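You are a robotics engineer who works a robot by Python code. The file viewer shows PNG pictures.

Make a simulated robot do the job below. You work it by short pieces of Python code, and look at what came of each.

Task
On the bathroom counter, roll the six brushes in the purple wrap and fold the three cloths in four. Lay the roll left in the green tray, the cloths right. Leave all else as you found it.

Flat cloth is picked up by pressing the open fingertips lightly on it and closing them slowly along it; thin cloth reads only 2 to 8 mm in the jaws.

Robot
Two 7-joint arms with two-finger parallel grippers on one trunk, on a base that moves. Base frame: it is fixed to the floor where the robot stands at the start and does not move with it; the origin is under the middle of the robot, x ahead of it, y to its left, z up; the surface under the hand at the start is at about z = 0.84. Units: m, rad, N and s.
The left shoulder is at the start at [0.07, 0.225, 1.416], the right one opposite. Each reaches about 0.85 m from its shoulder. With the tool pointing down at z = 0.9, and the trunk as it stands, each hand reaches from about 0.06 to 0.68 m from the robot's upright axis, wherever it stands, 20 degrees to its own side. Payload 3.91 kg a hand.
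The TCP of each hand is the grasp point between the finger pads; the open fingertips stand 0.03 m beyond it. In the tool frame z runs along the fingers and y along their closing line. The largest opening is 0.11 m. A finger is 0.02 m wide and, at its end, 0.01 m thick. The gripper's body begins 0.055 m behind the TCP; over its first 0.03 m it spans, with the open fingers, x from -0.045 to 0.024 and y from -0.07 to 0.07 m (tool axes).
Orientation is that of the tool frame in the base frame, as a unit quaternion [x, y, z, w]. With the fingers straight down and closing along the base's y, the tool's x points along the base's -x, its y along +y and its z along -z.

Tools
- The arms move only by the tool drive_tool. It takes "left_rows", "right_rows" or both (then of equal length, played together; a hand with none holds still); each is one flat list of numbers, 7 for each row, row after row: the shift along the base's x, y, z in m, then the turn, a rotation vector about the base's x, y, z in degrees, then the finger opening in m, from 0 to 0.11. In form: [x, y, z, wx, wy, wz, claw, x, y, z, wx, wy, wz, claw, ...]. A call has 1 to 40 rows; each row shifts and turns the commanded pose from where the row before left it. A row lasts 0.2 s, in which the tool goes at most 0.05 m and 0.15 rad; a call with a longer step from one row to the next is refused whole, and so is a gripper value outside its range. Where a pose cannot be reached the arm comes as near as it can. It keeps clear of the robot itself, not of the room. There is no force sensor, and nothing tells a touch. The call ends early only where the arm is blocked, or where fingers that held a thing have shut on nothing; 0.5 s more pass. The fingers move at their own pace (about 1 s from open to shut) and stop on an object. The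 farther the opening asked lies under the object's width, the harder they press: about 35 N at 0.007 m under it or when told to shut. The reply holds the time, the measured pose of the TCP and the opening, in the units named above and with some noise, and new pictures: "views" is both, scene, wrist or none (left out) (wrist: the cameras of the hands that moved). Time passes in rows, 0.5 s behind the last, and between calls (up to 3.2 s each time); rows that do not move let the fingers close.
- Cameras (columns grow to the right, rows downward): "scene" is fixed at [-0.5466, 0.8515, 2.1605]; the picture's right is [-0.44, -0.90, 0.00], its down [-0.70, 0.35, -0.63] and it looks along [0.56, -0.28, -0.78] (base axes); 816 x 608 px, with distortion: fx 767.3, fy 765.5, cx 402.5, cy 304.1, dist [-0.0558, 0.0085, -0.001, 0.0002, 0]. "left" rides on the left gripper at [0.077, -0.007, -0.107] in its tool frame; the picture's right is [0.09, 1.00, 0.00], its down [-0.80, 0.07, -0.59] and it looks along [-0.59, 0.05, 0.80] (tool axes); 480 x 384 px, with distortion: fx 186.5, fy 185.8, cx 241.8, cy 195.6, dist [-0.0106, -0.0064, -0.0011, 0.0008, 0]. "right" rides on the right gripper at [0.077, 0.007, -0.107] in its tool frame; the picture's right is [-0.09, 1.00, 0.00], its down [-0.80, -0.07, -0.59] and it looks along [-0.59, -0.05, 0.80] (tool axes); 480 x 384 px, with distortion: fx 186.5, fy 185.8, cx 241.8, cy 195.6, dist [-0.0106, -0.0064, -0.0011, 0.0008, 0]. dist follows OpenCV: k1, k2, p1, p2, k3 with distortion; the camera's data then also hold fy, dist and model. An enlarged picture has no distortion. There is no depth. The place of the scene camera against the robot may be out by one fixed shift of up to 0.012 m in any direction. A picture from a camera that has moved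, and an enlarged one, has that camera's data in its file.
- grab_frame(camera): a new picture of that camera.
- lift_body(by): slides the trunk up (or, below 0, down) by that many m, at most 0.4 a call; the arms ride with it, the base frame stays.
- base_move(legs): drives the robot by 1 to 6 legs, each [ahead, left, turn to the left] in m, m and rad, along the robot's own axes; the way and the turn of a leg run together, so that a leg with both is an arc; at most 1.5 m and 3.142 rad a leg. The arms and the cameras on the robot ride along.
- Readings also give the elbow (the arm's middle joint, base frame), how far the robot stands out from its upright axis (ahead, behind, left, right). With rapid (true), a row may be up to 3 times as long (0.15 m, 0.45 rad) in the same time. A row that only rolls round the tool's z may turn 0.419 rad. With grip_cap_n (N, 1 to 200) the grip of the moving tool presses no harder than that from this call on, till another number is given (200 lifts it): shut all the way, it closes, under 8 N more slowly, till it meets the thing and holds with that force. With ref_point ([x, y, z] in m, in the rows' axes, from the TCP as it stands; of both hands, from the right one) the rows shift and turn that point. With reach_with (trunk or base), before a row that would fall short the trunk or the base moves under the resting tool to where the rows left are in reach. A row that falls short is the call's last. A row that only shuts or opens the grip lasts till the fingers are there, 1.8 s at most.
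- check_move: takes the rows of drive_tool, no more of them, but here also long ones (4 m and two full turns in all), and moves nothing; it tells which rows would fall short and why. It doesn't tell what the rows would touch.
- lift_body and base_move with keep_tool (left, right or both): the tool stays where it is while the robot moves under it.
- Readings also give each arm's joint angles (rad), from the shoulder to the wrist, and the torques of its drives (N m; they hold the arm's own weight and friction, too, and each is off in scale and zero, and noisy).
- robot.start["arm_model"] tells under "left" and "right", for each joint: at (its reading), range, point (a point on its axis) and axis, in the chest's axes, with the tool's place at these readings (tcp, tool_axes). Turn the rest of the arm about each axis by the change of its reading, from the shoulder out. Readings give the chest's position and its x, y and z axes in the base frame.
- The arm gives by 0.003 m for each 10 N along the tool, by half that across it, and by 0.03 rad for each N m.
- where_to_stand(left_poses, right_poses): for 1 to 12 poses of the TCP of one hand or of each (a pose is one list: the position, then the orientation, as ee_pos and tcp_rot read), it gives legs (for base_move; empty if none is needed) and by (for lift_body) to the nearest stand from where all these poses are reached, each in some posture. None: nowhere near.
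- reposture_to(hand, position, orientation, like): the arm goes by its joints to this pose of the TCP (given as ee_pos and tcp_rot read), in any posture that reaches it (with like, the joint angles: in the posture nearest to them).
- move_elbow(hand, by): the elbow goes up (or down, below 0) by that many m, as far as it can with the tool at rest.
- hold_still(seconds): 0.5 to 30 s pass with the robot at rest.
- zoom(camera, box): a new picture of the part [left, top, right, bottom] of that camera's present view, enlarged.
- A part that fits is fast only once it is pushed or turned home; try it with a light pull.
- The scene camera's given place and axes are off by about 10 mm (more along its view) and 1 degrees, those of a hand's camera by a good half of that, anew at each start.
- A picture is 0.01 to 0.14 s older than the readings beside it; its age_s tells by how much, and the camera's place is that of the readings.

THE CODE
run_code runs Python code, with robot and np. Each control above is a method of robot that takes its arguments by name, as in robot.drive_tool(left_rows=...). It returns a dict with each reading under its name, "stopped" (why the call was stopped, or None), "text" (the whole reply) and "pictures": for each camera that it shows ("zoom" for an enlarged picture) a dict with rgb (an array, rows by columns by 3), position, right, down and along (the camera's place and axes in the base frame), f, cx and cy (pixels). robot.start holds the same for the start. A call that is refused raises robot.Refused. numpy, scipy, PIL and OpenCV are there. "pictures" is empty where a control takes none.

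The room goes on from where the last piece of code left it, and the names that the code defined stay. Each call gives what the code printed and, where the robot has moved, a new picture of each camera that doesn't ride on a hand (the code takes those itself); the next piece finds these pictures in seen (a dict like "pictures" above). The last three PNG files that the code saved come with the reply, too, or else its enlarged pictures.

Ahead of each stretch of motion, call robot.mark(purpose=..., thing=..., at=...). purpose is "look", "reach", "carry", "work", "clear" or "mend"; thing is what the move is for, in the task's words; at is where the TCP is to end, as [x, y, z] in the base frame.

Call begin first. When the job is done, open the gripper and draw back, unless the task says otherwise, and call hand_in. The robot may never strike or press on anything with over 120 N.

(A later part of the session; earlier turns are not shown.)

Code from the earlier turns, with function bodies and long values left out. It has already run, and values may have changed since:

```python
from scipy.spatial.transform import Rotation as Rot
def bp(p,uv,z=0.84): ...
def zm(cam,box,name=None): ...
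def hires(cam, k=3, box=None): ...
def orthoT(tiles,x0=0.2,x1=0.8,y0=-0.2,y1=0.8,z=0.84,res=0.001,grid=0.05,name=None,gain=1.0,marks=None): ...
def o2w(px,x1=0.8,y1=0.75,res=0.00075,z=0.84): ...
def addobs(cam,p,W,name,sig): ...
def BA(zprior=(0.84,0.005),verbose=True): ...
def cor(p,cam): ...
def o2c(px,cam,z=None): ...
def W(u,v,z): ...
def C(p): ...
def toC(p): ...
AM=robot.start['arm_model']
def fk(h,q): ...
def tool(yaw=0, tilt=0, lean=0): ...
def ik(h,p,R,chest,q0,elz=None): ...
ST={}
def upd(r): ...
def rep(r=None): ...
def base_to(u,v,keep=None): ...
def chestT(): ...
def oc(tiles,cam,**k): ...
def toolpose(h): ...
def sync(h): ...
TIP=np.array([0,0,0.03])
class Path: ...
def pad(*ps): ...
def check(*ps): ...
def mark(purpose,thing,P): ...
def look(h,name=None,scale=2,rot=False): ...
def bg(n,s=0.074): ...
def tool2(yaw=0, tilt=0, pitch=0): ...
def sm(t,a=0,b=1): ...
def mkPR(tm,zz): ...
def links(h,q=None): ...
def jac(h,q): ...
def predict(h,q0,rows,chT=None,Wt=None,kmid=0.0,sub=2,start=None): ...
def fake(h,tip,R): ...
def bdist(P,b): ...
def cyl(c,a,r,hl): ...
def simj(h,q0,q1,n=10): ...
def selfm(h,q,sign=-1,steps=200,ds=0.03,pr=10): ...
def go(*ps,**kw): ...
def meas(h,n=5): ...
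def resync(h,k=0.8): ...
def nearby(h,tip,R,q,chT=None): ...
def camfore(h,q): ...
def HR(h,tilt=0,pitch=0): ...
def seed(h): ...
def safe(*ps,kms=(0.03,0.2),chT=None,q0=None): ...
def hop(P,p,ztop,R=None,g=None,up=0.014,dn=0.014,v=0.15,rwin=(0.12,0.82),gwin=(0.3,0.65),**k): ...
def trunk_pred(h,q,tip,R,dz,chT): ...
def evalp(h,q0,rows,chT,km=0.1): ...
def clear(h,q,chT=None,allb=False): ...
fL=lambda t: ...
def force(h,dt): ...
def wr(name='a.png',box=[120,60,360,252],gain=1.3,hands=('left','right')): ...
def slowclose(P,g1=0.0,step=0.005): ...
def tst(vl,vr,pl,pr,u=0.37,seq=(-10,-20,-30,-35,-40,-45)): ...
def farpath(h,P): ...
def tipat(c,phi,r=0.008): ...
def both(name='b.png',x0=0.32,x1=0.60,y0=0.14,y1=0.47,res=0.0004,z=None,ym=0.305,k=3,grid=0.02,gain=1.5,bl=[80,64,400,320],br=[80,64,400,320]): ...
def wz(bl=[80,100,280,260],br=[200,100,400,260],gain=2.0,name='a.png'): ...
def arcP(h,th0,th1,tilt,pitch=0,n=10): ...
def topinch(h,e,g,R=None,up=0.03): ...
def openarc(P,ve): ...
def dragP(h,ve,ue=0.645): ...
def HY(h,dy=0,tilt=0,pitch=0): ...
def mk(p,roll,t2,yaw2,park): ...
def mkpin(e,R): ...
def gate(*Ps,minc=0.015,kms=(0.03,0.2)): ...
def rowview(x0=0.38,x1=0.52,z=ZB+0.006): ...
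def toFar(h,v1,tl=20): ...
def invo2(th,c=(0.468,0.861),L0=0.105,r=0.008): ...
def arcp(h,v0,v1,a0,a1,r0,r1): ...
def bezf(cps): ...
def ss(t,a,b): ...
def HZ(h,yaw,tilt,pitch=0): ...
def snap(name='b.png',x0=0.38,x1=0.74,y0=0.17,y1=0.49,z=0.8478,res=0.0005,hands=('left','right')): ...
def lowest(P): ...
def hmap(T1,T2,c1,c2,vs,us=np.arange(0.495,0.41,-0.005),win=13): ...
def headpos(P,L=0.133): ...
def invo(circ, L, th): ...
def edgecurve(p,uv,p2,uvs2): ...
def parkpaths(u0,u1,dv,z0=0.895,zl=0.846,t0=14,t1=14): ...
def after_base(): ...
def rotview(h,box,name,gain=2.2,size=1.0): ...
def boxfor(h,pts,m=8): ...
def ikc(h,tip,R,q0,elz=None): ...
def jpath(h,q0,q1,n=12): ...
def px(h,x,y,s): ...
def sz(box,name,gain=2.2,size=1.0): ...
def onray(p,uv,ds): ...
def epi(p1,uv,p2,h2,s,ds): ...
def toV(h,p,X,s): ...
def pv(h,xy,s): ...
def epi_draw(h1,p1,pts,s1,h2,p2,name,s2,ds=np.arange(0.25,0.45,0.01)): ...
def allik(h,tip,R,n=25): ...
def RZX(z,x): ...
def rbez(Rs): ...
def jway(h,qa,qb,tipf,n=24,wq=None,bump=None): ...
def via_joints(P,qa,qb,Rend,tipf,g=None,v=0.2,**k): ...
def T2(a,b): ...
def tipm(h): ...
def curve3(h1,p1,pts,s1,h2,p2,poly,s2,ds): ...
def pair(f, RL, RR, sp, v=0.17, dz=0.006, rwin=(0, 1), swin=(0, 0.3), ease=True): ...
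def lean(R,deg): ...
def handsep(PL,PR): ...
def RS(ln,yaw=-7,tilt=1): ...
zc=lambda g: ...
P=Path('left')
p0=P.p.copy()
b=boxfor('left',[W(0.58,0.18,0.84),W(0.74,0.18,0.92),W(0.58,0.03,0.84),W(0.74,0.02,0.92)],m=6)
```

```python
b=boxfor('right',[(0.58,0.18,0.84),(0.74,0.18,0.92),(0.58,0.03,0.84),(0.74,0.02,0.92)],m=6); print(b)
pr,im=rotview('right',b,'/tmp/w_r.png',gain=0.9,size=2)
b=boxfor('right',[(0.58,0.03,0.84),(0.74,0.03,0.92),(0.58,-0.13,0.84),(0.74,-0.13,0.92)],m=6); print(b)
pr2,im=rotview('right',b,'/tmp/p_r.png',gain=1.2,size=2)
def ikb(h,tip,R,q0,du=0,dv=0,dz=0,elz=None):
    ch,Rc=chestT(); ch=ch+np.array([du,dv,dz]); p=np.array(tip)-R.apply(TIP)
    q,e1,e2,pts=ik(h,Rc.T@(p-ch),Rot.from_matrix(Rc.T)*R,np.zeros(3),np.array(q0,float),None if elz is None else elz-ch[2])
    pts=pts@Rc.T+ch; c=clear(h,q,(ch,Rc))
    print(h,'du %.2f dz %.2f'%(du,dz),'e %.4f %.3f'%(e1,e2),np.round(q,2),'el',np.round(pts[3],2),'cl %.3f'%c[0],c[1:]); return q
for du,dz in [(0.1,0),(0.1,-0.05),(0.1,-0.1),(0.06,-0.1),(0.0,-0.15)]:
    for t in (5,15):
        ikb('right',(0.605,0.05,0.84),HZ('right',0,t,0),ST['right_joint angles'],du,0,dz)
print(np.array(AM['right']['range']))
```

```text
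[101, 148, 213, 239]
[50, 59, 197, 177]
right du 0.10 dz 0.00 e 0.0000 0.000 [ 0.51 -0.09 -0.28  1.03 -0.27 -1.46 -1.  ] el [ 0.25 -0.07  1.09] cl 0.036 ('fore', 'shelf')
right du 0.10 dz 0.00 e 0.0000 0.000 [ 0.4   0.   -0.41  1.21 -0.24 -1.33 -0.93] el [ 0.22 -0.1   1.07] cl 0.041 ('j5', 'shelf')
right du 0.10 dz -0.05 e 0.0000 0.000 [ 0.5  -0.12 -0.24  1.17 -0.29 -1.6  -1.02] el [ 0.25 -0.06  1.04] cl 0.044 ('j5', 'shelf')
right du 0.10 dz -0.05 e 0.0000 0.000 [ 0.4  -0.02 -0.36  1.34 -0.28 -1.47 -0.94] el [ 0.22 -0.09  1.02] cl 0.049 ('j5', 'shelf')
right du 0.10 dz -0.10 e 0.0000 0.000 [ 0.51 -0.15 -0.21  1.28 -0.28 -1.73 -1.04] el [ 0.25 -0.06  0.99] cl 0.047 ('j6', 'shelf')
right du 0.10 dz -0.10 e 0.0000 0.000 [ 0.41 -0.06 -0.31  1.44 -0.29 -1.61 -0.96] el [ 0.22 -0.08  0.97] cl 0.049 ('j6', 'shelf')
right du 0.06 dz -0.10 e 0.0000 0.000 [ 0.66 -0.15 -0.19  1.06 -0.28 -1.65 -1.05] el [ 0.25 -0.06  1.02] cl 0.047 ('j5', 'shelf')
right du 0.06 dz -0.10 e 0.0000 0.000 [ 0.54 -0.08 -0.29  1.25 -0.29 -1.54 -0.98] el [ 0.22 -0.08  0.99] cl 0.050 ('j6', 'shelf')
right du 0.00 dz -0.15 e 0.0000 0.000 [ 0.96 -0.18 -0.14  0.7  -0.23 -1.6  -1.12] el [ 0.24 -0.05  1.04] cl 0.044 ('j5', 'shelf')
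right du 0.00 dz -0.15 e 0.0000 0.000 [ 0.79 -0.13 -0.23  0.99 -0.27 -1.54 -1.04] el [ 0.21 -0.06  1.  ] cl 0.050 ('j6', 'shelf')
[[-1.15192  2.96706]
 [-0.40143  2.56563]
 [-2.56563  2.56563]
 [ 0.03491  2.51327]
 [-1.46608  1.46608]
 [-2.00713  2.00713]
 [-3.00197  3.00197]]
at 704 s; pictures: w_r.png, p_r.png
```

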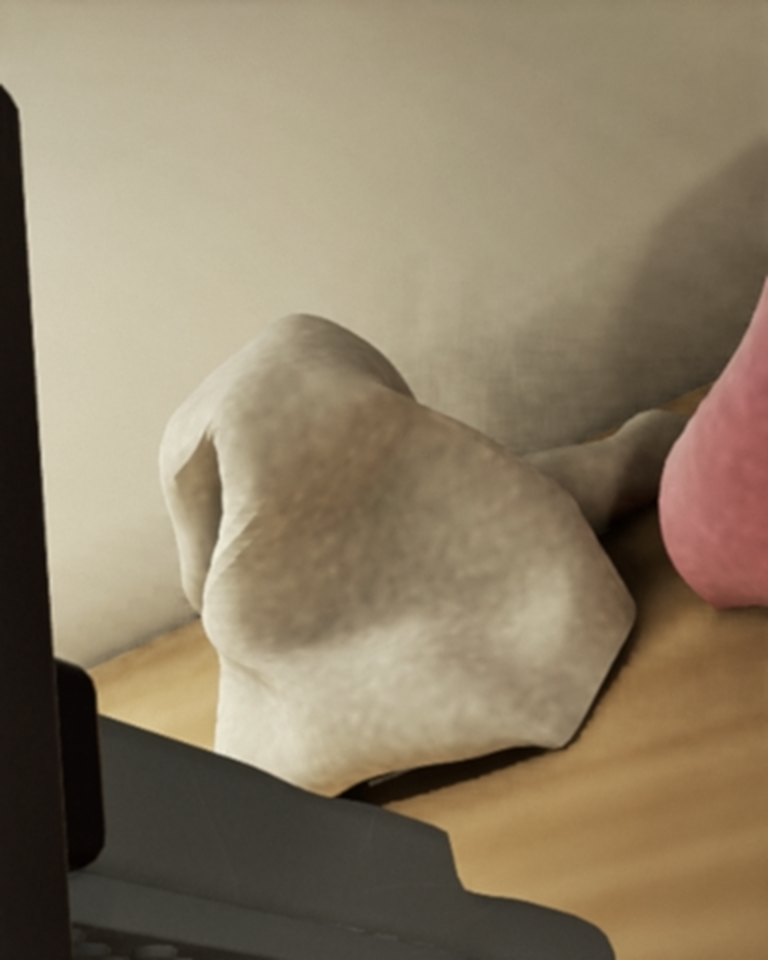

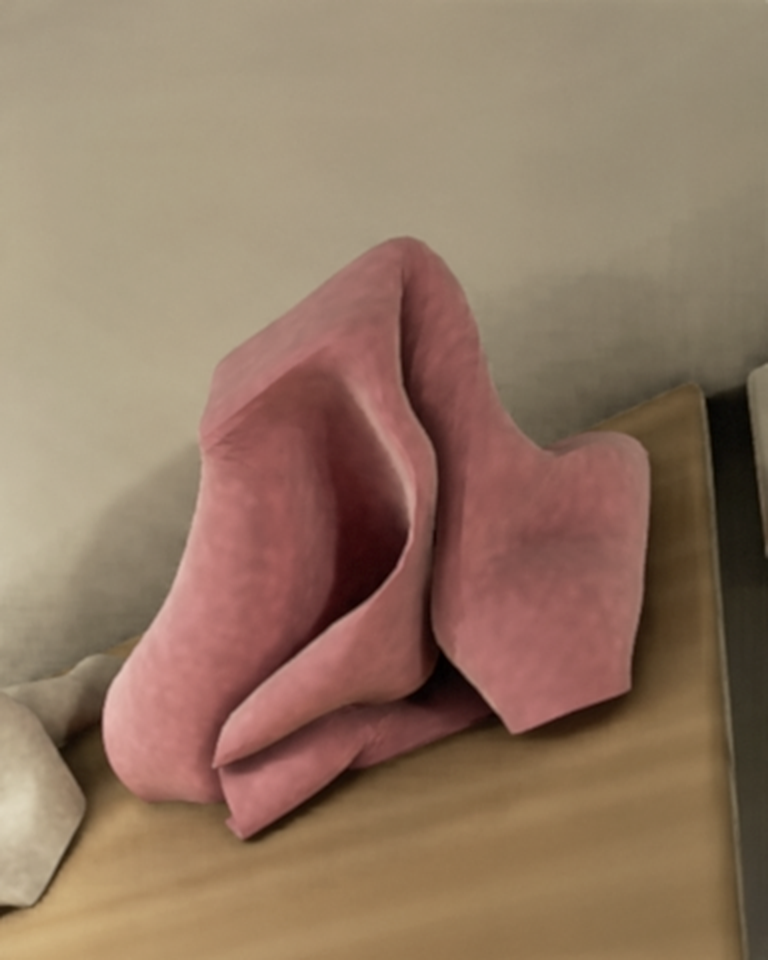

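```python
P=Path('left'); p0=P.p.copy()
P._add(p0+np.array([0,0,-0.003]),P.R,0.03)
p1=P.p.copy()
P.curve(bezf([p1,p1+np.array([-0.07,0,0.004]),np.array([0.25,0.275,0.92]),np.array([0.36,0.265,0.93])]),HZ('left',-10,58,0),0.03,v=0.15,rwin=(0.3,1))
for r_ in P.rows: print(np.round(r_[0],3),end=' ')
if gate(P,minc=0.018):
    mark('clear','grey cloth',P); r=go(P,grip_cap_n=200)
    robot.mark(purpose='reach',thing='white cloth',at=[float(x) for x in W(0.48,-0.06,0.945)])
    r=base_to(0.022,0.115); after_base(); rep()
    ps=sz([405,275,525,375],'/tmp/g_s.png',gain=2.6)
```

```text
[0.308 0.279 0.842] [0.296 0.279 0.844] [0.273 0.278 0.854] [0.265 0.276 0.878] [0.277 0.274 0.9  ] [0.299 0.271 0.914] [0.325 0.268 0.924] [0.348 0.266 0.929] [0.36  0.265 0.93 ] left 9 err 0.000  cam 0.081 j6 -0.56..0.24 |j5| 0.89 end [-0.38  0.68 -0.63  2.14  0.48 -0.56 -1.21]
left 9 err 0.000  cam 0.081 j6 -0.58..0.23 |j5| 0.91 end [-0.32  0.74 -0.72  2.13  0.53 -0.58 -1.16]
9 rows: every row is in reach
["left joints allow a turn about the tool's z of: [2.094, -3.142]"]
left tip [0.3599 0.2653 0.9291] err mm [-0.1  0.4 -1. ] deg [-0.1 -0.2  0. ] g 0.0299 el [-0.09  0.53  1.11] q [-0.39  0.66 -0.64  2.14  0.5  -0.56 -1.24]
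rows 9 chest z 1.3406 clock 707.0 wall 6s 20:49
left clear 0.097 ('body', 'counter')
left p [0.4367 0.2647 0.9455] z [ 0.836 -0.138 -0.531] y [ 0.52 -0.09  0.85] g 0.0299 el [0.011 0.516 1.11 ] q [-0.39  0.66 -0.64  2.15  0.5  -0.56 -1.24]
right p [ 0.4885 -0.0645  0.9446] z [ 0.572  0.055 -0.818] y [-0.82 -0.01 -0.57] g 0.0299 el [ 0.049 -0.21   1.061] q [-0.24  0.35 -0.19  2.08 -0.31 -1.14 -0.9 ]
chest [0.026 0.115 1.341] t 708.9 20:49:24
at 709 s; pictures: scene, g_s.png
```

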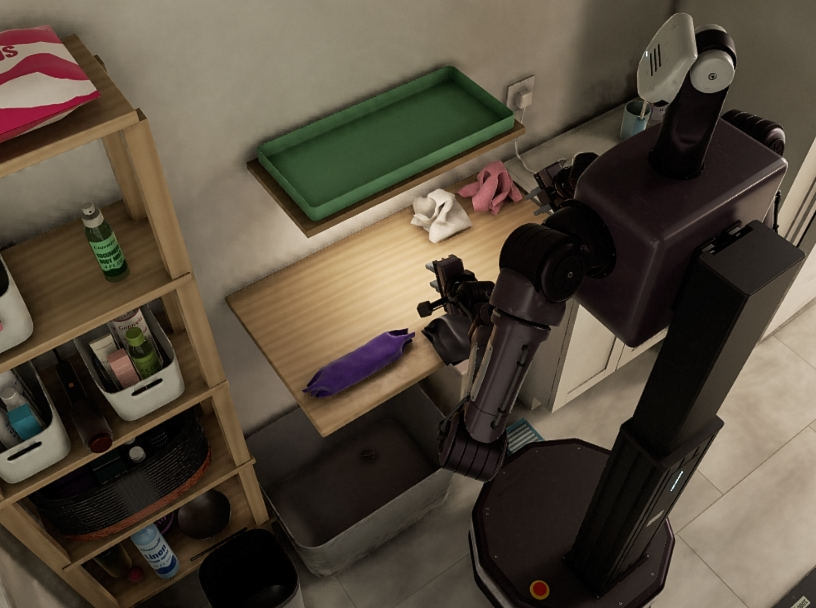

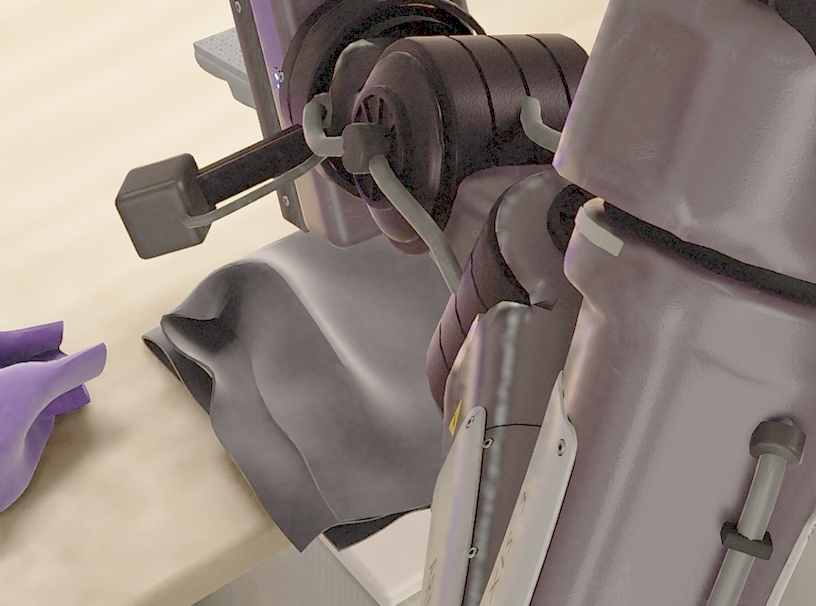

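```python
PL=Path('left'); PR=Path('right')
PL.curve(bezf([PL.p.copy(),[0.54,0.27,0.915],[0.615,0.262,0.89]]),HZ('left',-25,50,0),0.03,v=0.15,n=9)
PR.curve(bezf([PR.p.copy(),[0.52,0.0,0.885],[0.572,0.03,0.875]]),HZ('right',0,12,0),0.03,v=0.15,n=len(PL.rows))
print(len(PL.rows),len(PR.rows),handsep(PL,PR))
if gate(PL,PR,minc=0.018):
    mark('reach','white cloth',PR); r=go(PL,PR,grip_cap_n=200)
    b=boxfor('right',[(0.58,0.12,0.84),(0.70,0.12,0.88),(0.58,0.02,0.84),(0.70,0.02,0.86)],m=6); print(b)
    pr,im=rotview('right',b,'/tmp/w_r.png',gain=0.9,size=2)
    b=boxfor('left',[(0.58,0.19,0.84),(0.74,0.21,0.84),(0.62,0.12,0.9),(0.72,0.12,0.90)],m=6); print(b)
    pl,im=rotview('left',b,'/tmp/w_l.png',gain=0.8,size=2)
    ps=sz([400,175,490,255],'/tmp/w_s.png',gain=0.9)
```

```text
9 9 [0.239 0.231 0.218 0.205 0.192 0.179 0.168 0.162 0.158]
left 9 err 0.000 coun 0.051(body,r9) cam 0.081 j6 -0.60..-0.50 |j5| 0.43 end [ 0.19  0.6  -0.55  1.61 -0.36 -0.5  -0.85]
left 9 err 0.000 shel 0.060(j6,r9) coun 0.051(body,r9) cam 0.081 j6 -0.61..-0.46 |j5| 0.44 end [ 0.31  0.71 -0.75  1.62 -0.29 -0.46 -0.7 ]
right 9 err 0.000 shel 0.012(j6,r7) cam 0.065 j6 -1.52..-1.17 |j5| 0.35 end [ 0.29 -0.   -0.31  1.45 -0.35 -1.52 -0.9 ]
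right 9 err 0.000 shel 0.010(j6,r7) cam 0.062 j6 -1.51..-1.16 |j5| 0.54 end [ 0.31  0.01 -0.29  1.43 -0.53 -1.51 -0.74]
9 rows: every row is in reach
GATE CLOSED
at 709 s; pictures: scene
```

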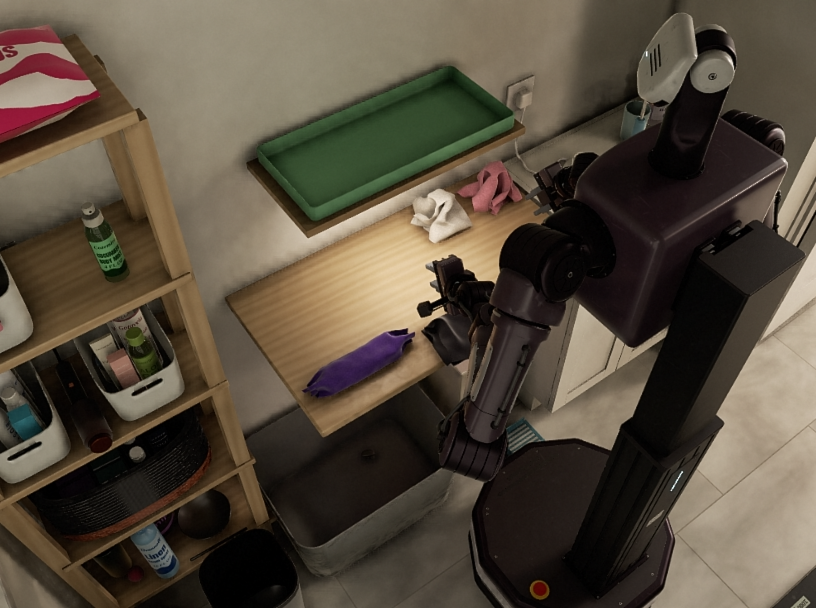

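```python
PL=Path('left'); PR=Path('right')
PL.curve(bezf([PL.p.copy(),[0.54,0.27,0.915],[0.615,0.262,0.89]]),HZ('left',-25,50,0),0.03,v=0.15,n=9)
PR.curve(bezf([PR.p.copy(),[0.51,-0.02,0.858],[0.568,0.03,0.858]]),HZ('right',0,12,0),0.03,v=0.15,n=len(PL.rows),rwin=(0.25,1))
print(len(PL.rows),len(PR.rows),handsep(PL,PR))
if gate(PL,PR,minc=0.018):
    mark('reach','white cloth',PR); r=go(PL,PR,grip_cap_n=200)
    b=boxfor('right',[(0.58,0.12,0.84),(0.70,0.12,0.88),(0.58,0.02,0.84),(0.70,0.02,0.86)],m=6); print(b)
    pr,im=rotview('right',b,'/tmp/w_r.png',gain=0.9,size=2)
    b=boxfor('left',[(0.58,0.19,0.84),(0.74,0.21,0.84),(0.62,0.12,0.9),(0.72,0.12,0.90)],m=6); print(b)
    pl,im=rotview('left',b,'/tmp/w_l.png',gain=0.8,size=2)
    ps=sz([400,175,490,255],'/tmp/w_s.png',gain=0.9)
```

```text
9 9 [0.241 0.236 0.227 0.214 0.2   0.185 0.171 0.161 0.156]
left 9 err 0.000 coun 0.051(body,r9) cam 0.081 j6 -0.60..-0.50 |j5| 0.43 end [ 0.19  0.6  -0.55  1.61 -0.36 -0.5  -0.85]
left 9 err 0.000 shel 0.060(j6,r9) coun 0.051(body,r9) cam 0.081 j6 -0.61..-0.46 |j5| 0.44 end [ 0.31  0.71 -0.75  1.62 -0.29 -0.46 -0.7 ]
right 9 err 0.000 shel 0.028(j5,r9) cam 0.067 j6 -1.48..-1.11 |j5| 0.33 end [ 0.27  0.01 -0.33  1.42 -0.33 -1.48 -0.9 ]
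right 9 err 0.000 shel 0.025(j5,r9) cam 0.064 j6 -1.46..-1.10 |j5| 0.59 end [ 0.31  0.03 -0.32  1.4  -0.59 -1.46 -0.67]
9 rows: every row is in reach
["left joints allow a turn about the tool's z of: [3.316, -2.269]", "right joints allow a turn about the tool's z of: [2.269, -4.363]"]
left tip [0.6151 0.2627 0.8897] err mm [ 0.1  0.7 -0.4] deg [-0.1 -0.1  0.1] g 0.0299 el [0.15 0.5  1.09] q [ 0.16  0.58 -0.51  1.64 -0.36 -0.52 -0.89]
right tip [0.5688 0.029  0.8581] err mm [ 0.8 -1.   0.2] deg [-0.   0.1 -0.2] g 0.0299 el [ 0.19 -0.11  1.06] q [ 0.25  0.01 -0.32  1.46 -0.29 -1.48 -0.95]
rows 9 chest z 1.3405 clock 711.6 wall 3s 20:50
left clear 0.053 ('body', 'counter')
right clear 0.028 ('j6', 'shelf')
[103, 141, 248, 258]
[177, 126, 330, 248]
at 712 s; pictures: scene, w_r.png, w_l.png, w_s.png
```

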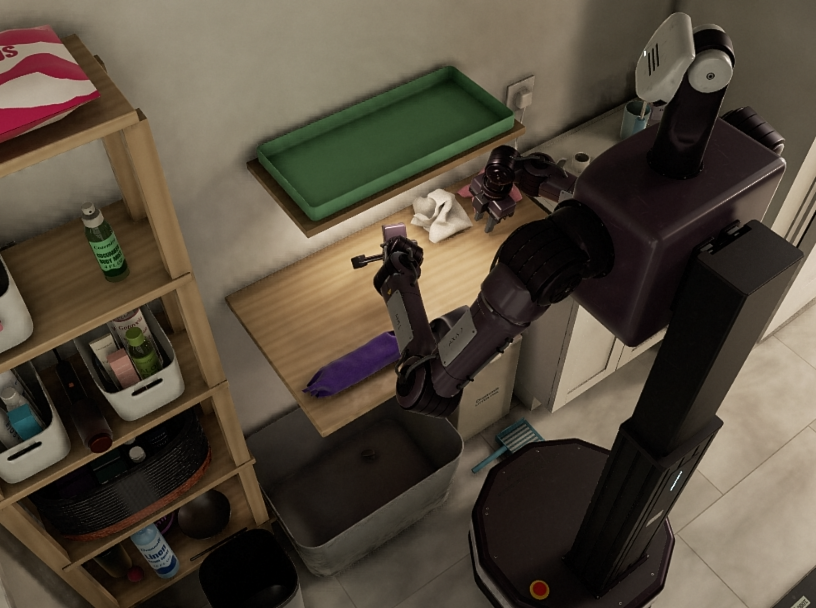

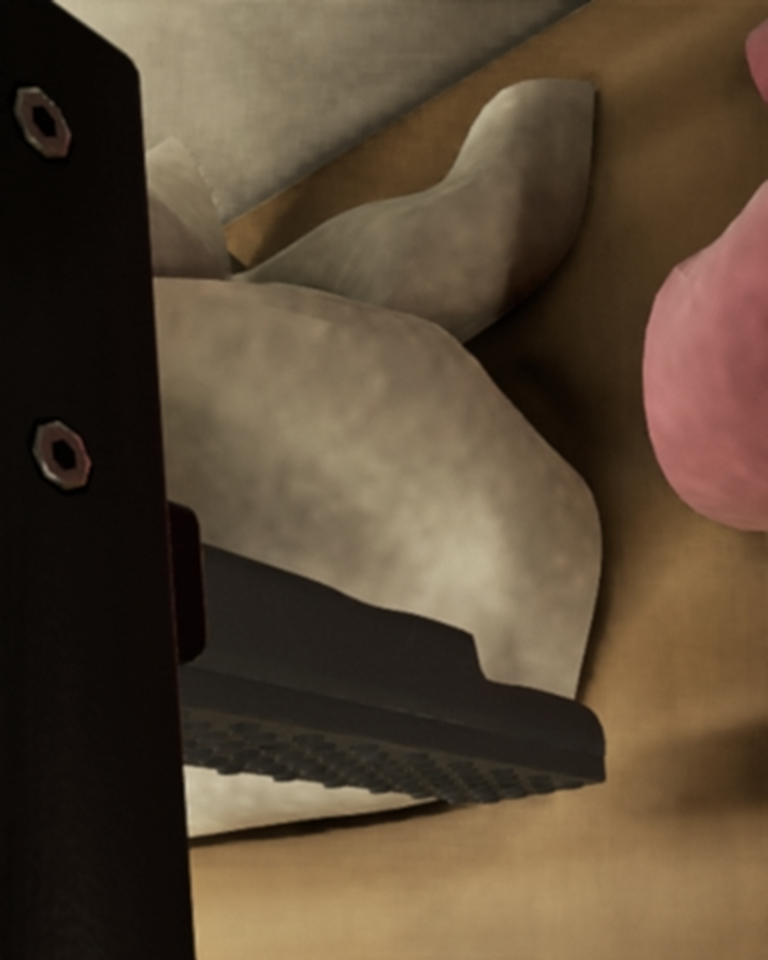

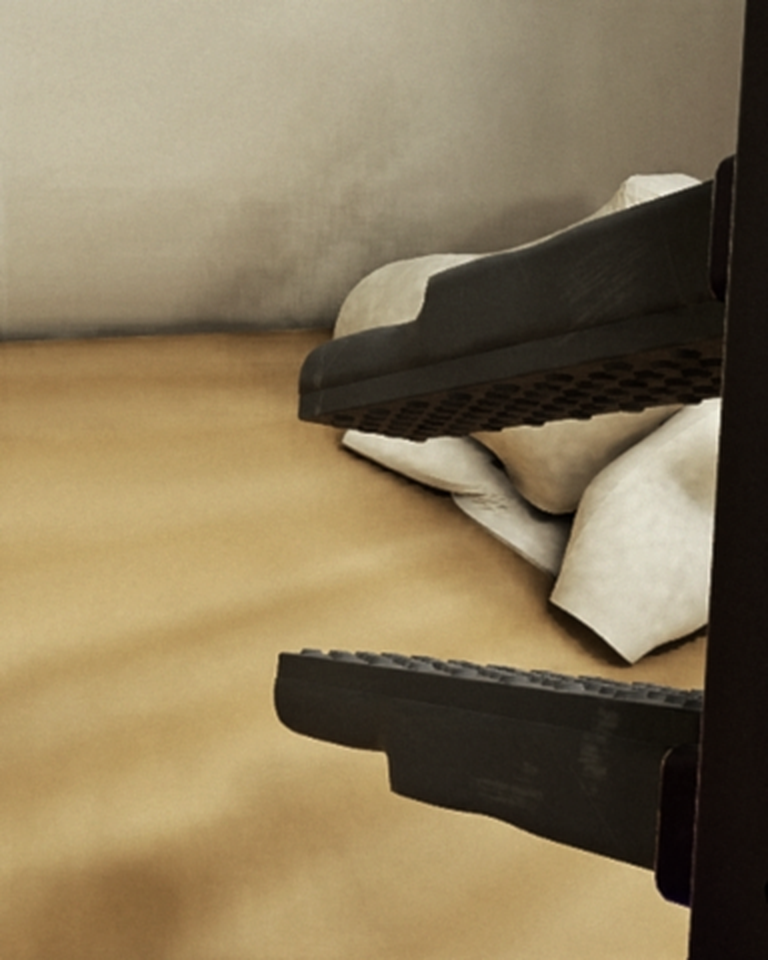

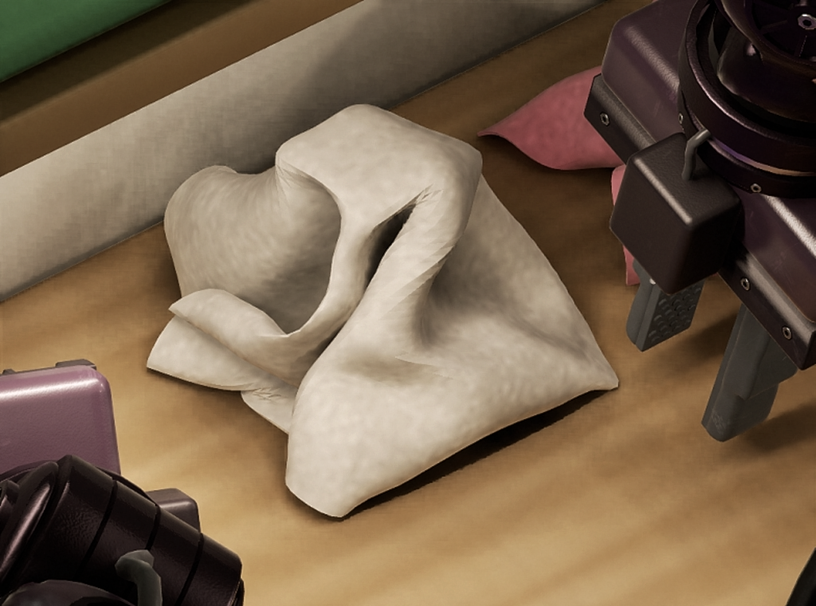

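```python
for n,xy in [('NR',(619,385)),('edge',(560,403)),('edge2',(480,440)),('NL',(340,517)),('NL2',(287,483)),('tube lo',(148,368)),('tube mid',(245,395)),('re',(590,330))]:
    print(n,[np.round(C(bp(ps,xy,z)),4) for z in (0.841,0.848)])
print(T2(('scene',ps,(148,368),1),('left',pl,(343,442),2)))
print(T2(('scene',ps,(340,517),1),('left',pl,(633,661),2)))
print(T2(('scene',ps,(287,483),1),('left',pl,(551,600),2)))
print(T2(('scene',ps,(243,393),1),('left',pl,(453,495),2)))
for xy in [(575,700),(600,600),(598,500),(440,802),(190,838),(596,85)]:
    print(xy,[np.round(C(bp(pr,pv('right',xy,2),z)),4) for z in (0.841,0.848)])
```

```text
NR [array([0.59  , 0.0403, 0.841 ]), array([0.5847, 0.045 , 0.848 ])]
edge [array([0.5946, 0.0605, 0.841 ]), array([0.5893, 0.0651, 0.848 ])]
edge2 [array([0.5964, 0.0913, 0.841 ]), array([0.5911, 0.0957, 0.848 ])]
NL [array([0.5952, 0.1474, 0.841 ]), array([0.5899, 0.1515, 0.848 ])]
NL2 [array([0.617 , 0.1521, 0.841 ]), array([0.6115, 0.1562, 0.848 ])]
tube lo [array([0.6846, 0.158 , 0.841 ]), array([0.6788, 0.162 , 0.848 ])]
tube mid [array([0.6564, 0.1399, 0.841 ]), array([0.6508, 0.144 , 0.848 ])]
re [array([0.6152, 0.0323, 0.841 ]), array([0.6097, 0.037 , 0.848 ])]
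(array([0.68517877, 0.15809832, 0.84145185]), np.float64(1.7))
(array([0.59600038, 0.1471018 , 0.84145005]), np.float64(2.6))
(array([0.61868228, 0.15151678, 0.84147041]), np.float64(4.8))
(array([0.66010889, 0.13867032, 0.83961334]), np.float64(2.9))
(575, 700) [array([0.6068, 0.036 , 0.841 ]), array([0.6034, 0.032 , 0.848 ])]
(600, 600) [array([0.6224, 0.0319, 0.841 ]), array([0.6182, 0.0281, 0.848 ])]
(598, 500) [array([0.6396, 0.0325, 0.841 ]), array([0.6347, 0.0287, 0.848 ])]
(440, 802) [array([0.5943, 0.0607, 0.841 ]), array([0.5915, 0.0555, 0.848 ])]
(190, 838) [array([0.5962, 0.1197, 0.841 ]), array([0.5933, 0.1118, 0.848 ])]
(596, 85) [array([0.7196, 0.0341, 0.841 ]), array([0.711 , 0.0302, 0.848 ])]
at 712 s; pictures: none, as the robot has not moved
```

```python
PL=Path('left'); PR=Path('right')
PR.curve(bezf([PR.p.copy(),[0.601,0.051,0.862],[0.601,0.051,0.858],[0.601,0.051,0.8395]]),HZ('right',0,4.5,0),0.03,v=0.07,n=7,rwin=(0,0.7))
PL.curve(bezf([PL.p.copy(),[0.635,0.25,0.88],[0.655,0.225,0.874]]),HZ('left',-48,48,0),0.045,v=0.15,n=len(PR.rows))
print(len(PL.rows),len(PR.rows),handsep(PL,PR))
if gate(PL,PR,minc=0.018):
    mark('reach','white cloth',PR); r=go(PL,PR,grip_cap_n=200)
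    PR=Path('right'); PR.hold(1,0.022); PR.hold(1,0.015); PR.hold(1,0.008); PR.grip(0.0,1)
    r=go(PR,grip_cap_n=20)
    pr,im=rotview('right',[170,120,310,232],'/tmp/w_r.png',gain=1.2,size=2)
    b=boxfor('left',[(0.64,0.16,0.84),(0.72,0.17,0.84),(0.66,0.13,0.88),(0.70,0.13,0.88)],m=6); print(b)
    pl,im=rotview('left',b,'/tmp/w_l.png',gain=0.8,size=2)
    ps=sz([400,175,490,255],'/tmp/w_s.png',gain=0.9)
```

```text
7 7 [0.153 0.146 0.137 0.127 0.117 0.112 0.109]
left 7 err 0.000 shel 0.025(j5,r7) wall 0.056(body,r7) coun 0.039(body,r7) cam 0.081 j6 -0.48..-0.20 |j5| 0.72 end [ 0.53  0.5  -0.66  1.2  -0.72 -0.2  -1.03]
left 7 err 0.000 shel 0.021(j5,r7) wall 0.056(body,r7) coun 0.039(body,r7) cam 0.081 j6 -0.48..-0.12 |j5| 0.64 end [ 0.61  0.58 -0.86  1.21 -0.64 -0.12 -0.89]
right 7 err 0.000 shel 0.024(j5,r4) cam 0.067 j6 -1.52..-1.48 |j5| 0.30 end [ 0.48 -0.09 -0.29  1.07 -0.3  -1.48 -0.96]
right 7 err 0.000 shel 0.023(j5,r4) cam 0.066 j6 -1.51..-1.47 |j5| 0.39 end [ 0.49 -0.08 -0.29  1.06 -0.39 -1.47 -0.88]
7 rows: every row is in reach
["left joints allow a turn about the tool's z of: [3.142, -3.142]", "right joints allow a turn about the tool's z of: [1.222, -4.189]"]
left tip [0.6547 0.2255 0.874 ] err mm [-0.3  0.5 -0.1] deg [-0.1 -0.1 -0. ] g 0.046 el [0.23 0.47 1.11] q [ 0.5   0.49 -0.61  1.21 -0.74 -0.22 -1.05]
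right tip [0.6021 0.0501 0.842 ] err mm [ 1.2 -0.8  2.5] deg [-0.1  0.1 -0.3] g 0.0299 el [ 0.25 -0.07  1.08] q [ 0.47 -0.09 -0.28  1.1  -0.29 -1.49 -0.98]
rows 7 chest z 1.3406 clock 713.7 wall 5s 20:51
left clear 0.025 ('j5', 'shelf')
right clear 0.035 ('j5', 'shelf')
["right joints allow a turn about the tool's z of: [1.222, -4.189]"]
right tip [0.6034 0.0503 0.8421] err mm [ 2.2 -0.8  2.6] deg [ 0.2 -0.5 -0.2] g 0.0026 el [ 0.24 -0.08  1.08] q [ 0.46 -0.09 -0.28  1.11 -0.29 -1.48 -0.98]
rows 4 chest z 1.3406 clock 716.7 wall 10s 20:51
right clear 0.035 ('j5', 'shelf')
[219, 132, 315, 209]
at 717 s; pictures: scene, w_r.png, w_l.png, w_s.png
```

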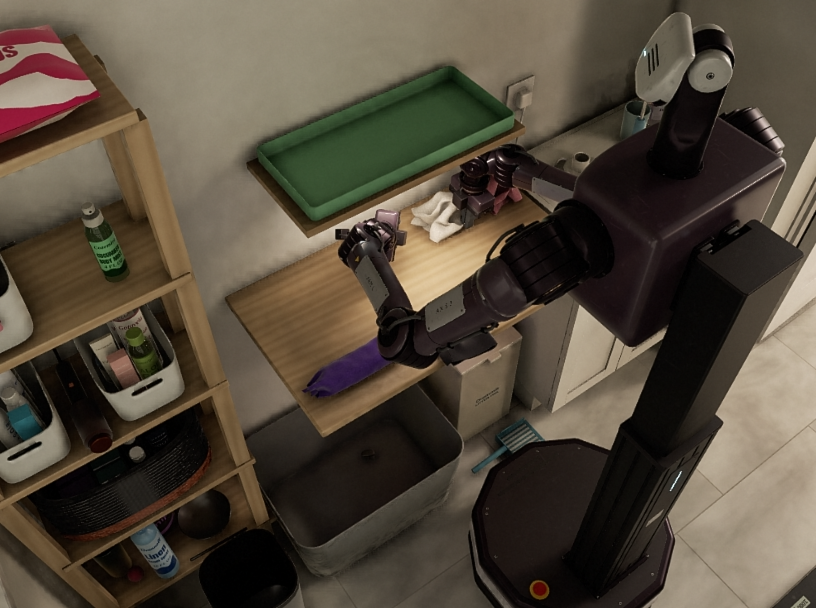

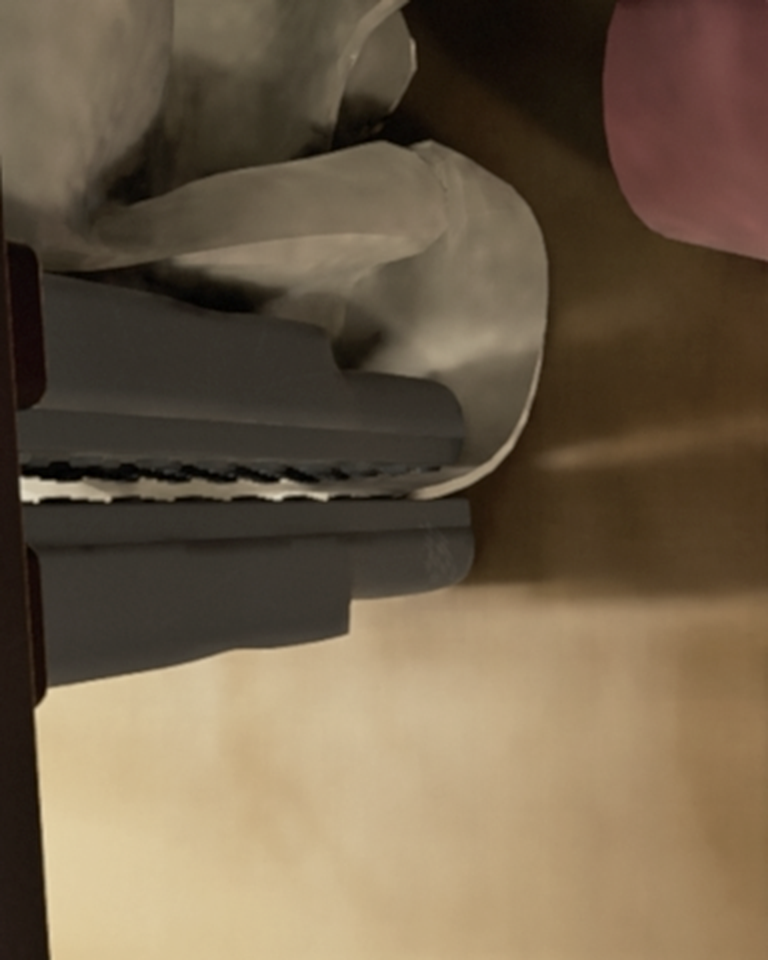

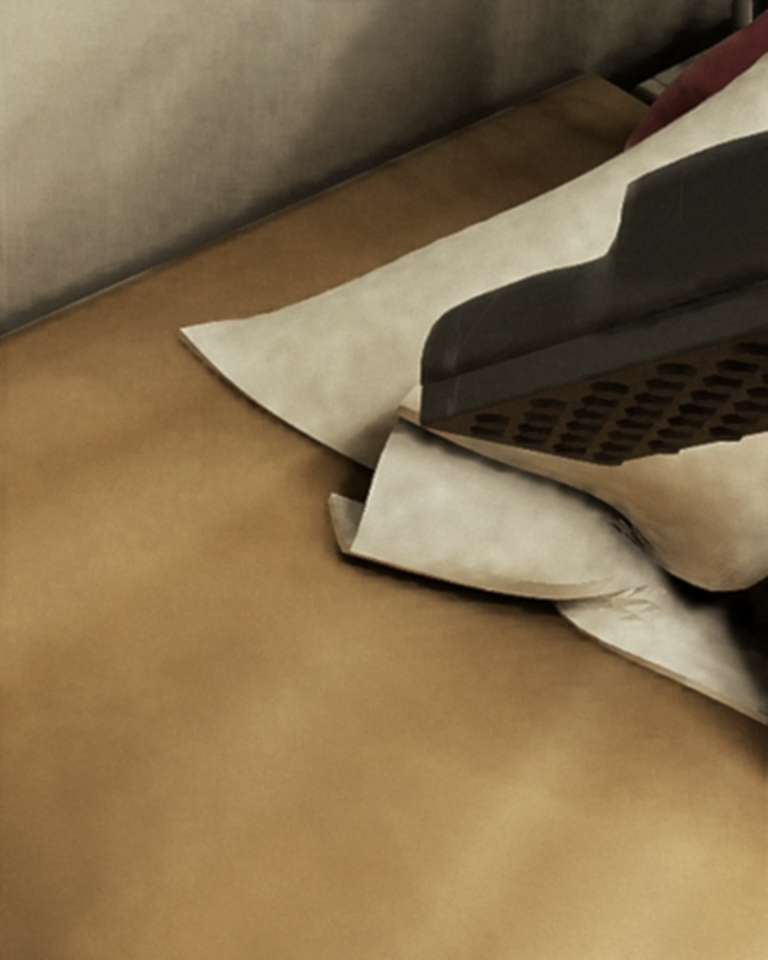

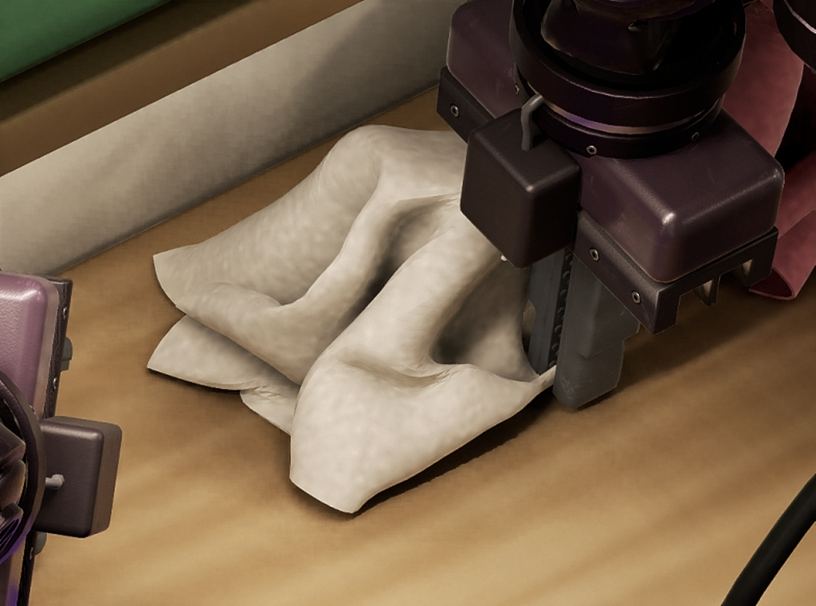

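```python
PL=Path('left'); PR=Path('right')
PR.curve(bezf([PR.p.copy(),[0.59,0.052,0.858],[0.47,0.06,0.86],[0.44,0.05,0.90],[0.435,0.04,0.99]]),HZ('right',0,40,0),0.0,v=0.12,n=12,rwin=(0.05,0.9))
PL.curve(bezf([PL.p.copy(),[0.60,0.27,0.885],[0.52,0.27,0.92]]),HZ('left',-30,52,0),0.03,v=0.15,n=len(PR.rows))
print(len(PL.rows),len(PR.rows),handsep(PL,PR))
if gate(PL,PR,minc=0.018):
    mark('carry','white cloth',PR); r=go(PL,PR)
    pl,im=rotview('left',[80,60,400,316],'/tmp/w_l.png',gain=1.1,size=2)
    ps=sz([430,170,566,272],'/tmp/w_s.png',gain=1.0)
```

```text
13 13 [0.113 0.12  0.122 0.127 0.134 0.14  0.145 0.152 0.158 0.164 0.171 0.176 0.179]
left 13 err 0.000 shel 0.026(j5,r1) coun 0.040(body,r1) cam 0.081 j6 -0.44..-0.22 |j5| 0.73 end [-0.1   0.87 -0.49  1.97 -0.28 -0.44 -0.79]
left 13 err 0.000 shel 0.024(j5,r2) coun 0.040(body,r1) cam 0.081 j6 -0.42..-0.20 |j5| 0.71 end [ 0.13  1.04 -0.81  1.98 -0.13 -0.42 -0.63]
right 13 err 0.000 shel 0.028(j6,r4) cam 0.060 j6 -1.51..-1.37 |j5| 0.29 end [ 0.52  0.79 -1.33  2.31  0.17 -1.51 -0.33]
right 13 err 0.000 shel 0.027(j6,r4) cam 0.060 j6 -1.50..-1.37 |j5| 0.32 end [ 0.46  0.78 -1.23  2.31 -0.04 -1.5  -0.2 ]
13 rows: every row is in reach
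["left joints allow a turn about the tool's z of: [2.443, -3.316]", "right joints allow a turn about the tool's z of: [4.014, -3.665]"]
left tip [0.5199 0.2704 0.9202] err mm [-0.   0.5  0.2] deg [-0.1  0.2  0. ] g 0.029 el [0.07 0.55 1.12] q [-0.16  0.78 -0.39  1.98 -0.34 -0.46 -0.85]
right tip [0.436  0.0398 0.9897] err mm [ 1.  -0.3 -0.3] deg [ 0.1  0.  -0. ] g 0.0026 el [ 0.21 -0.31  1.15] q [ 0.53  0.81 -1.35  2.32  0.21 -1.5  -0.35]
rows 13 chest z 1.3407 clock 721.0 wall 18s 20:52
left clear 0.080 ('body', 'counter')
right clear 0.081 ('body', 'shelf')
at 721 s; pictures: scene, w_l.png, w_s.png
```

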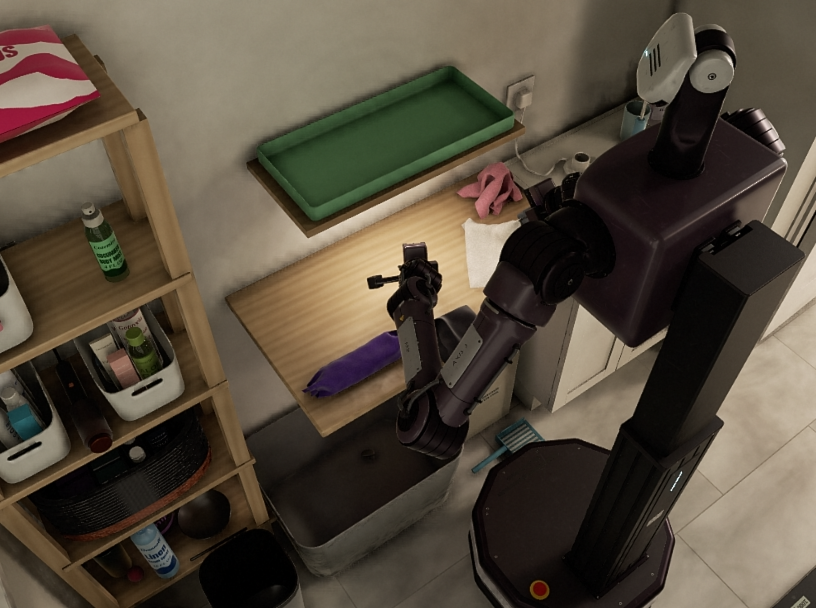

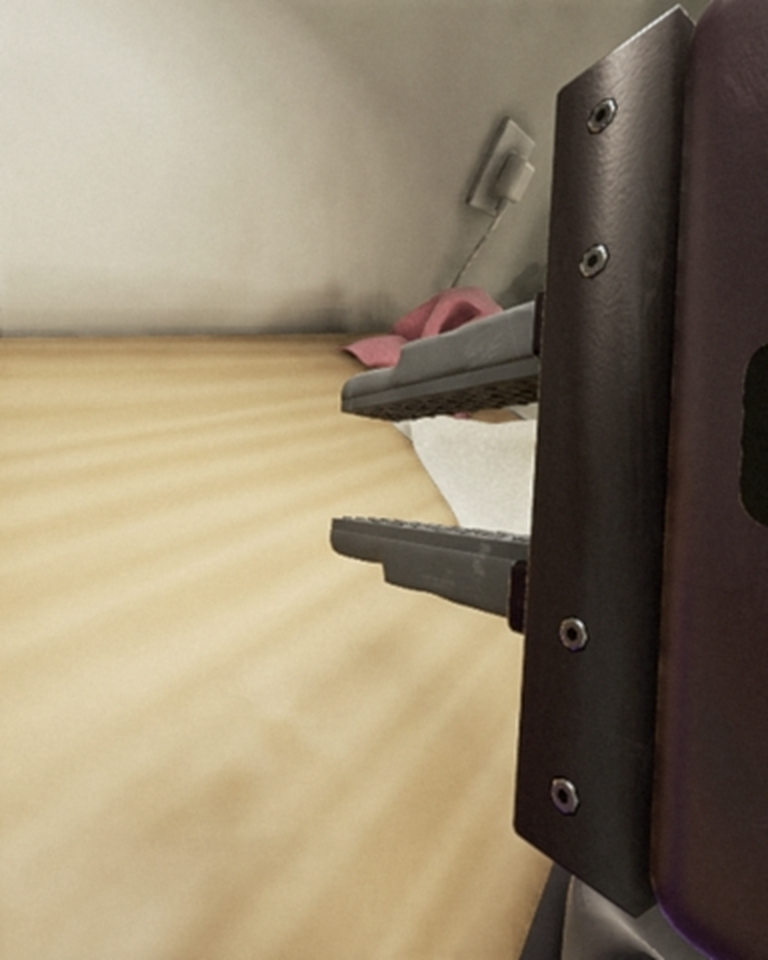

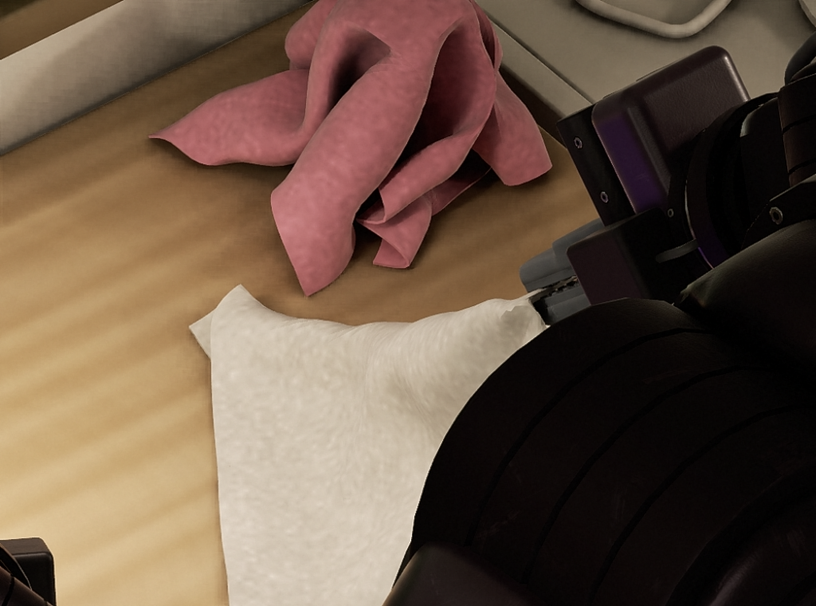

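```python
robot.mark(purpose='carry',thing='white cloth',at=[float(x) for x in ST['right_ee_pos']] if 'right_ee_pos' in ST else [float(x) for x in W(0.417,0.04,1.013)])
r=base_to(-0.085,0.02,keep='both'); print(r['stopped']); after_base(); rep()
ps=sz([440,190,590,302],'/tmp/w_s.png',gain=1.0)
pr,im=rotview('right',[60,20,420,308],'/tmp/w_r.png',gain=1.1,size=2)
```

```text
None
left p [0.4979 0.2817 0.9378] z [ 0.683 -0.393 -0.616] y [ 0.53 -0.31  0.79] g 0.029 el [0.036 0.453 1.132] q [ 0.15  0.8  -0.34  1.58 -0.59 -0.22 -0.81]
right p [0.4152 0.0388 1.0124] z [ 0.641  0.004 -0.767] y [-0.77  0.   -0.64] g 0.0026 el [ 0.14  -0.285  1.095] q [ 0.54  0.32 -1.12  1.85  0.13 -1.49 -0.56]
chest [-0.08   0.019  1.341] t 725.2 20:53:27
at 726 s; pictures: scene, w_s.png, w_r.png
```

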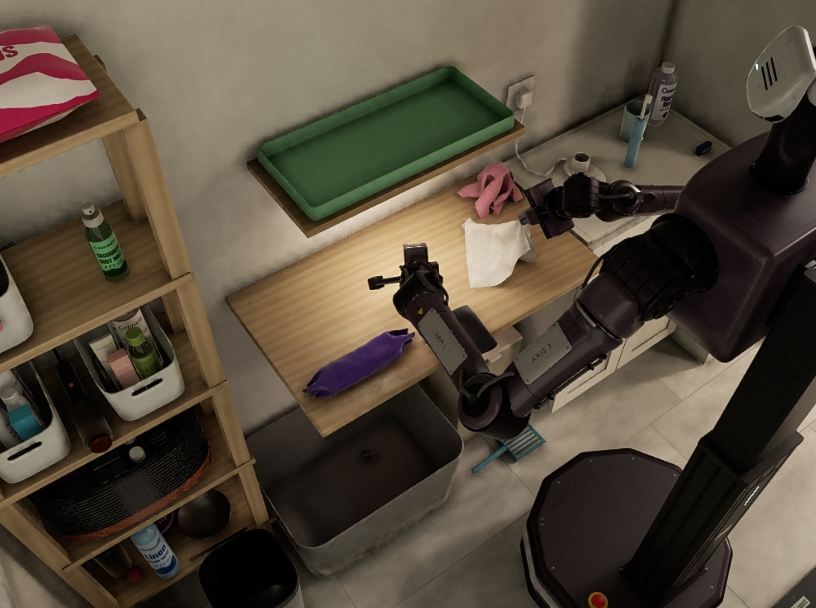

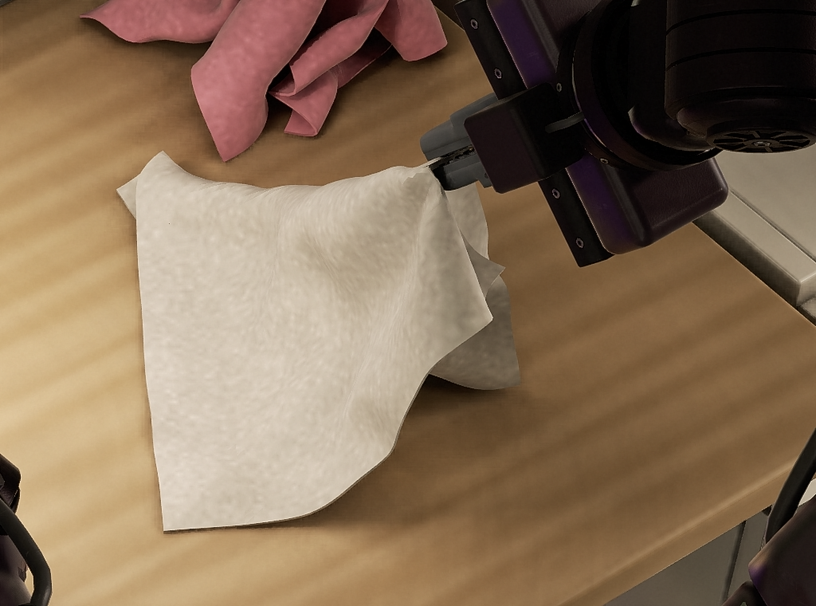

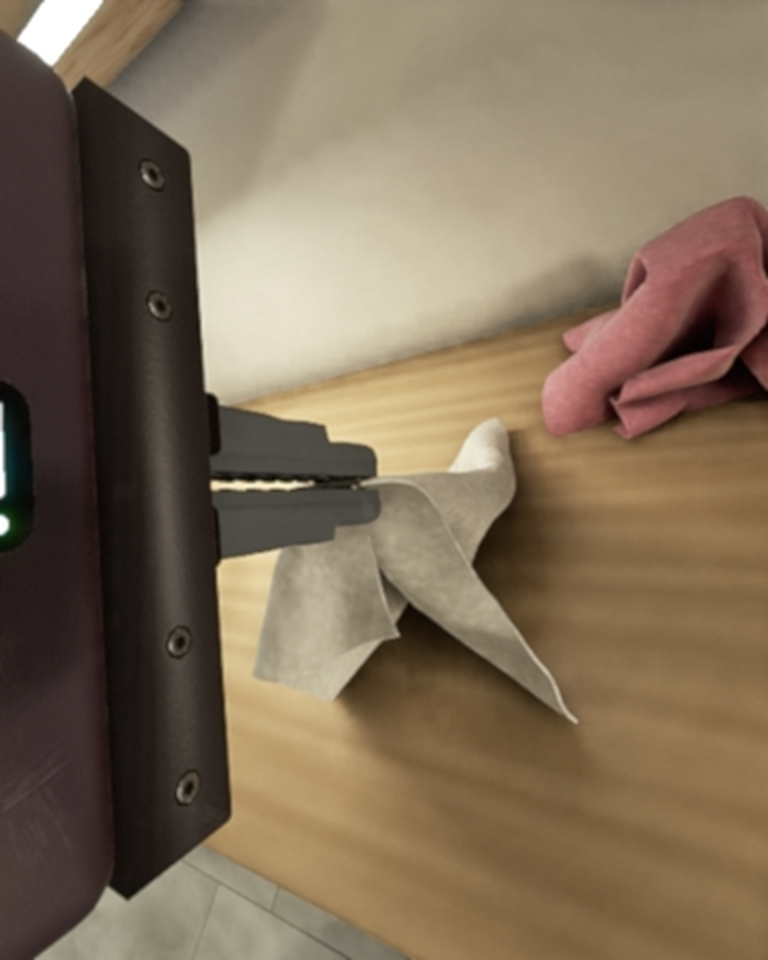

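```python
for a,b in [((163,530),(253,675)),((310,513),(330,698)),((492,320),(398,637)),((504,268),(398,637)),((520,380),(578,722)),((163,152),(497,418))]:
    print(a,b,T2(('scene',ps,a,1),('right',pr,b,2)))
for xy in [(163,530),(137,195),(117,190),(163,152),(310,513)]: print(xy,np.round(C(bp(ps,xy,0.841)),4))
print(np.round(C(bp(pr,pv('right',(578,722),2),0.841)),4))
print(tipm('right'))
ps2=sz([505,205,555,270],'/tmp/w_s2.png',gain=1.2)
pr2,im=rotview('right',[200,100,340,212],'/tmp/w_r2.png',gain=1.2,size=2)
pl,im=rotview('left',[120,150,360,342],'/tmp/w_l.png',gain=1.1,size=2)
```

```text
(163, 530) (253, 675) (array([0.41743578, 0.17718493, 0.85481513]), np.float64(19.1))
(310, 513) (330, 698) (array([0.40555899, 0.11687819, 0.84699608]), np.float64(1.5))
(492, 320) (398, 637) (array([0.40230559, 0.03940399, 0.92814978]), np.float64(14.4))
(504, 268) (398, 637) (array([0.40074485, 0.03179708, 0.94814389]), np.float64(2.3))
(520, 380) (578, 722) (array([ 0.41590213, -0.00625899,  0.8433942 ]), np.float64(2.2))
(163, 152) (497, 418) (array([0.60402694, 0.04083976, 0.85848078]), np.float64(2.5))
(163, 530) [0.4388 0.169  0.841 ]
(137, 195) [0.6014 0.0563 0.841 ]
(117, 190) [0.6091 0.0616 0.841 ]
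(163, 152) [0.6162 0.0299 0.841 ]
(310, 513) [0.4103 0.1132 0.841 ]
[ 0.4178 -0.0055  0.841 ]
(array([0.43443281, 0.03894639, 0.98938113]), array([[ 0.00236609, -0.76730126,  0.64128245],
       [-0.99999304,  0.00003504,  0.00373153],
       [-0.00288568, -0.64128682, -0.76729583]]))
at 726 s; pictures: w_s2.png, w_r2.png, w_l.png
```

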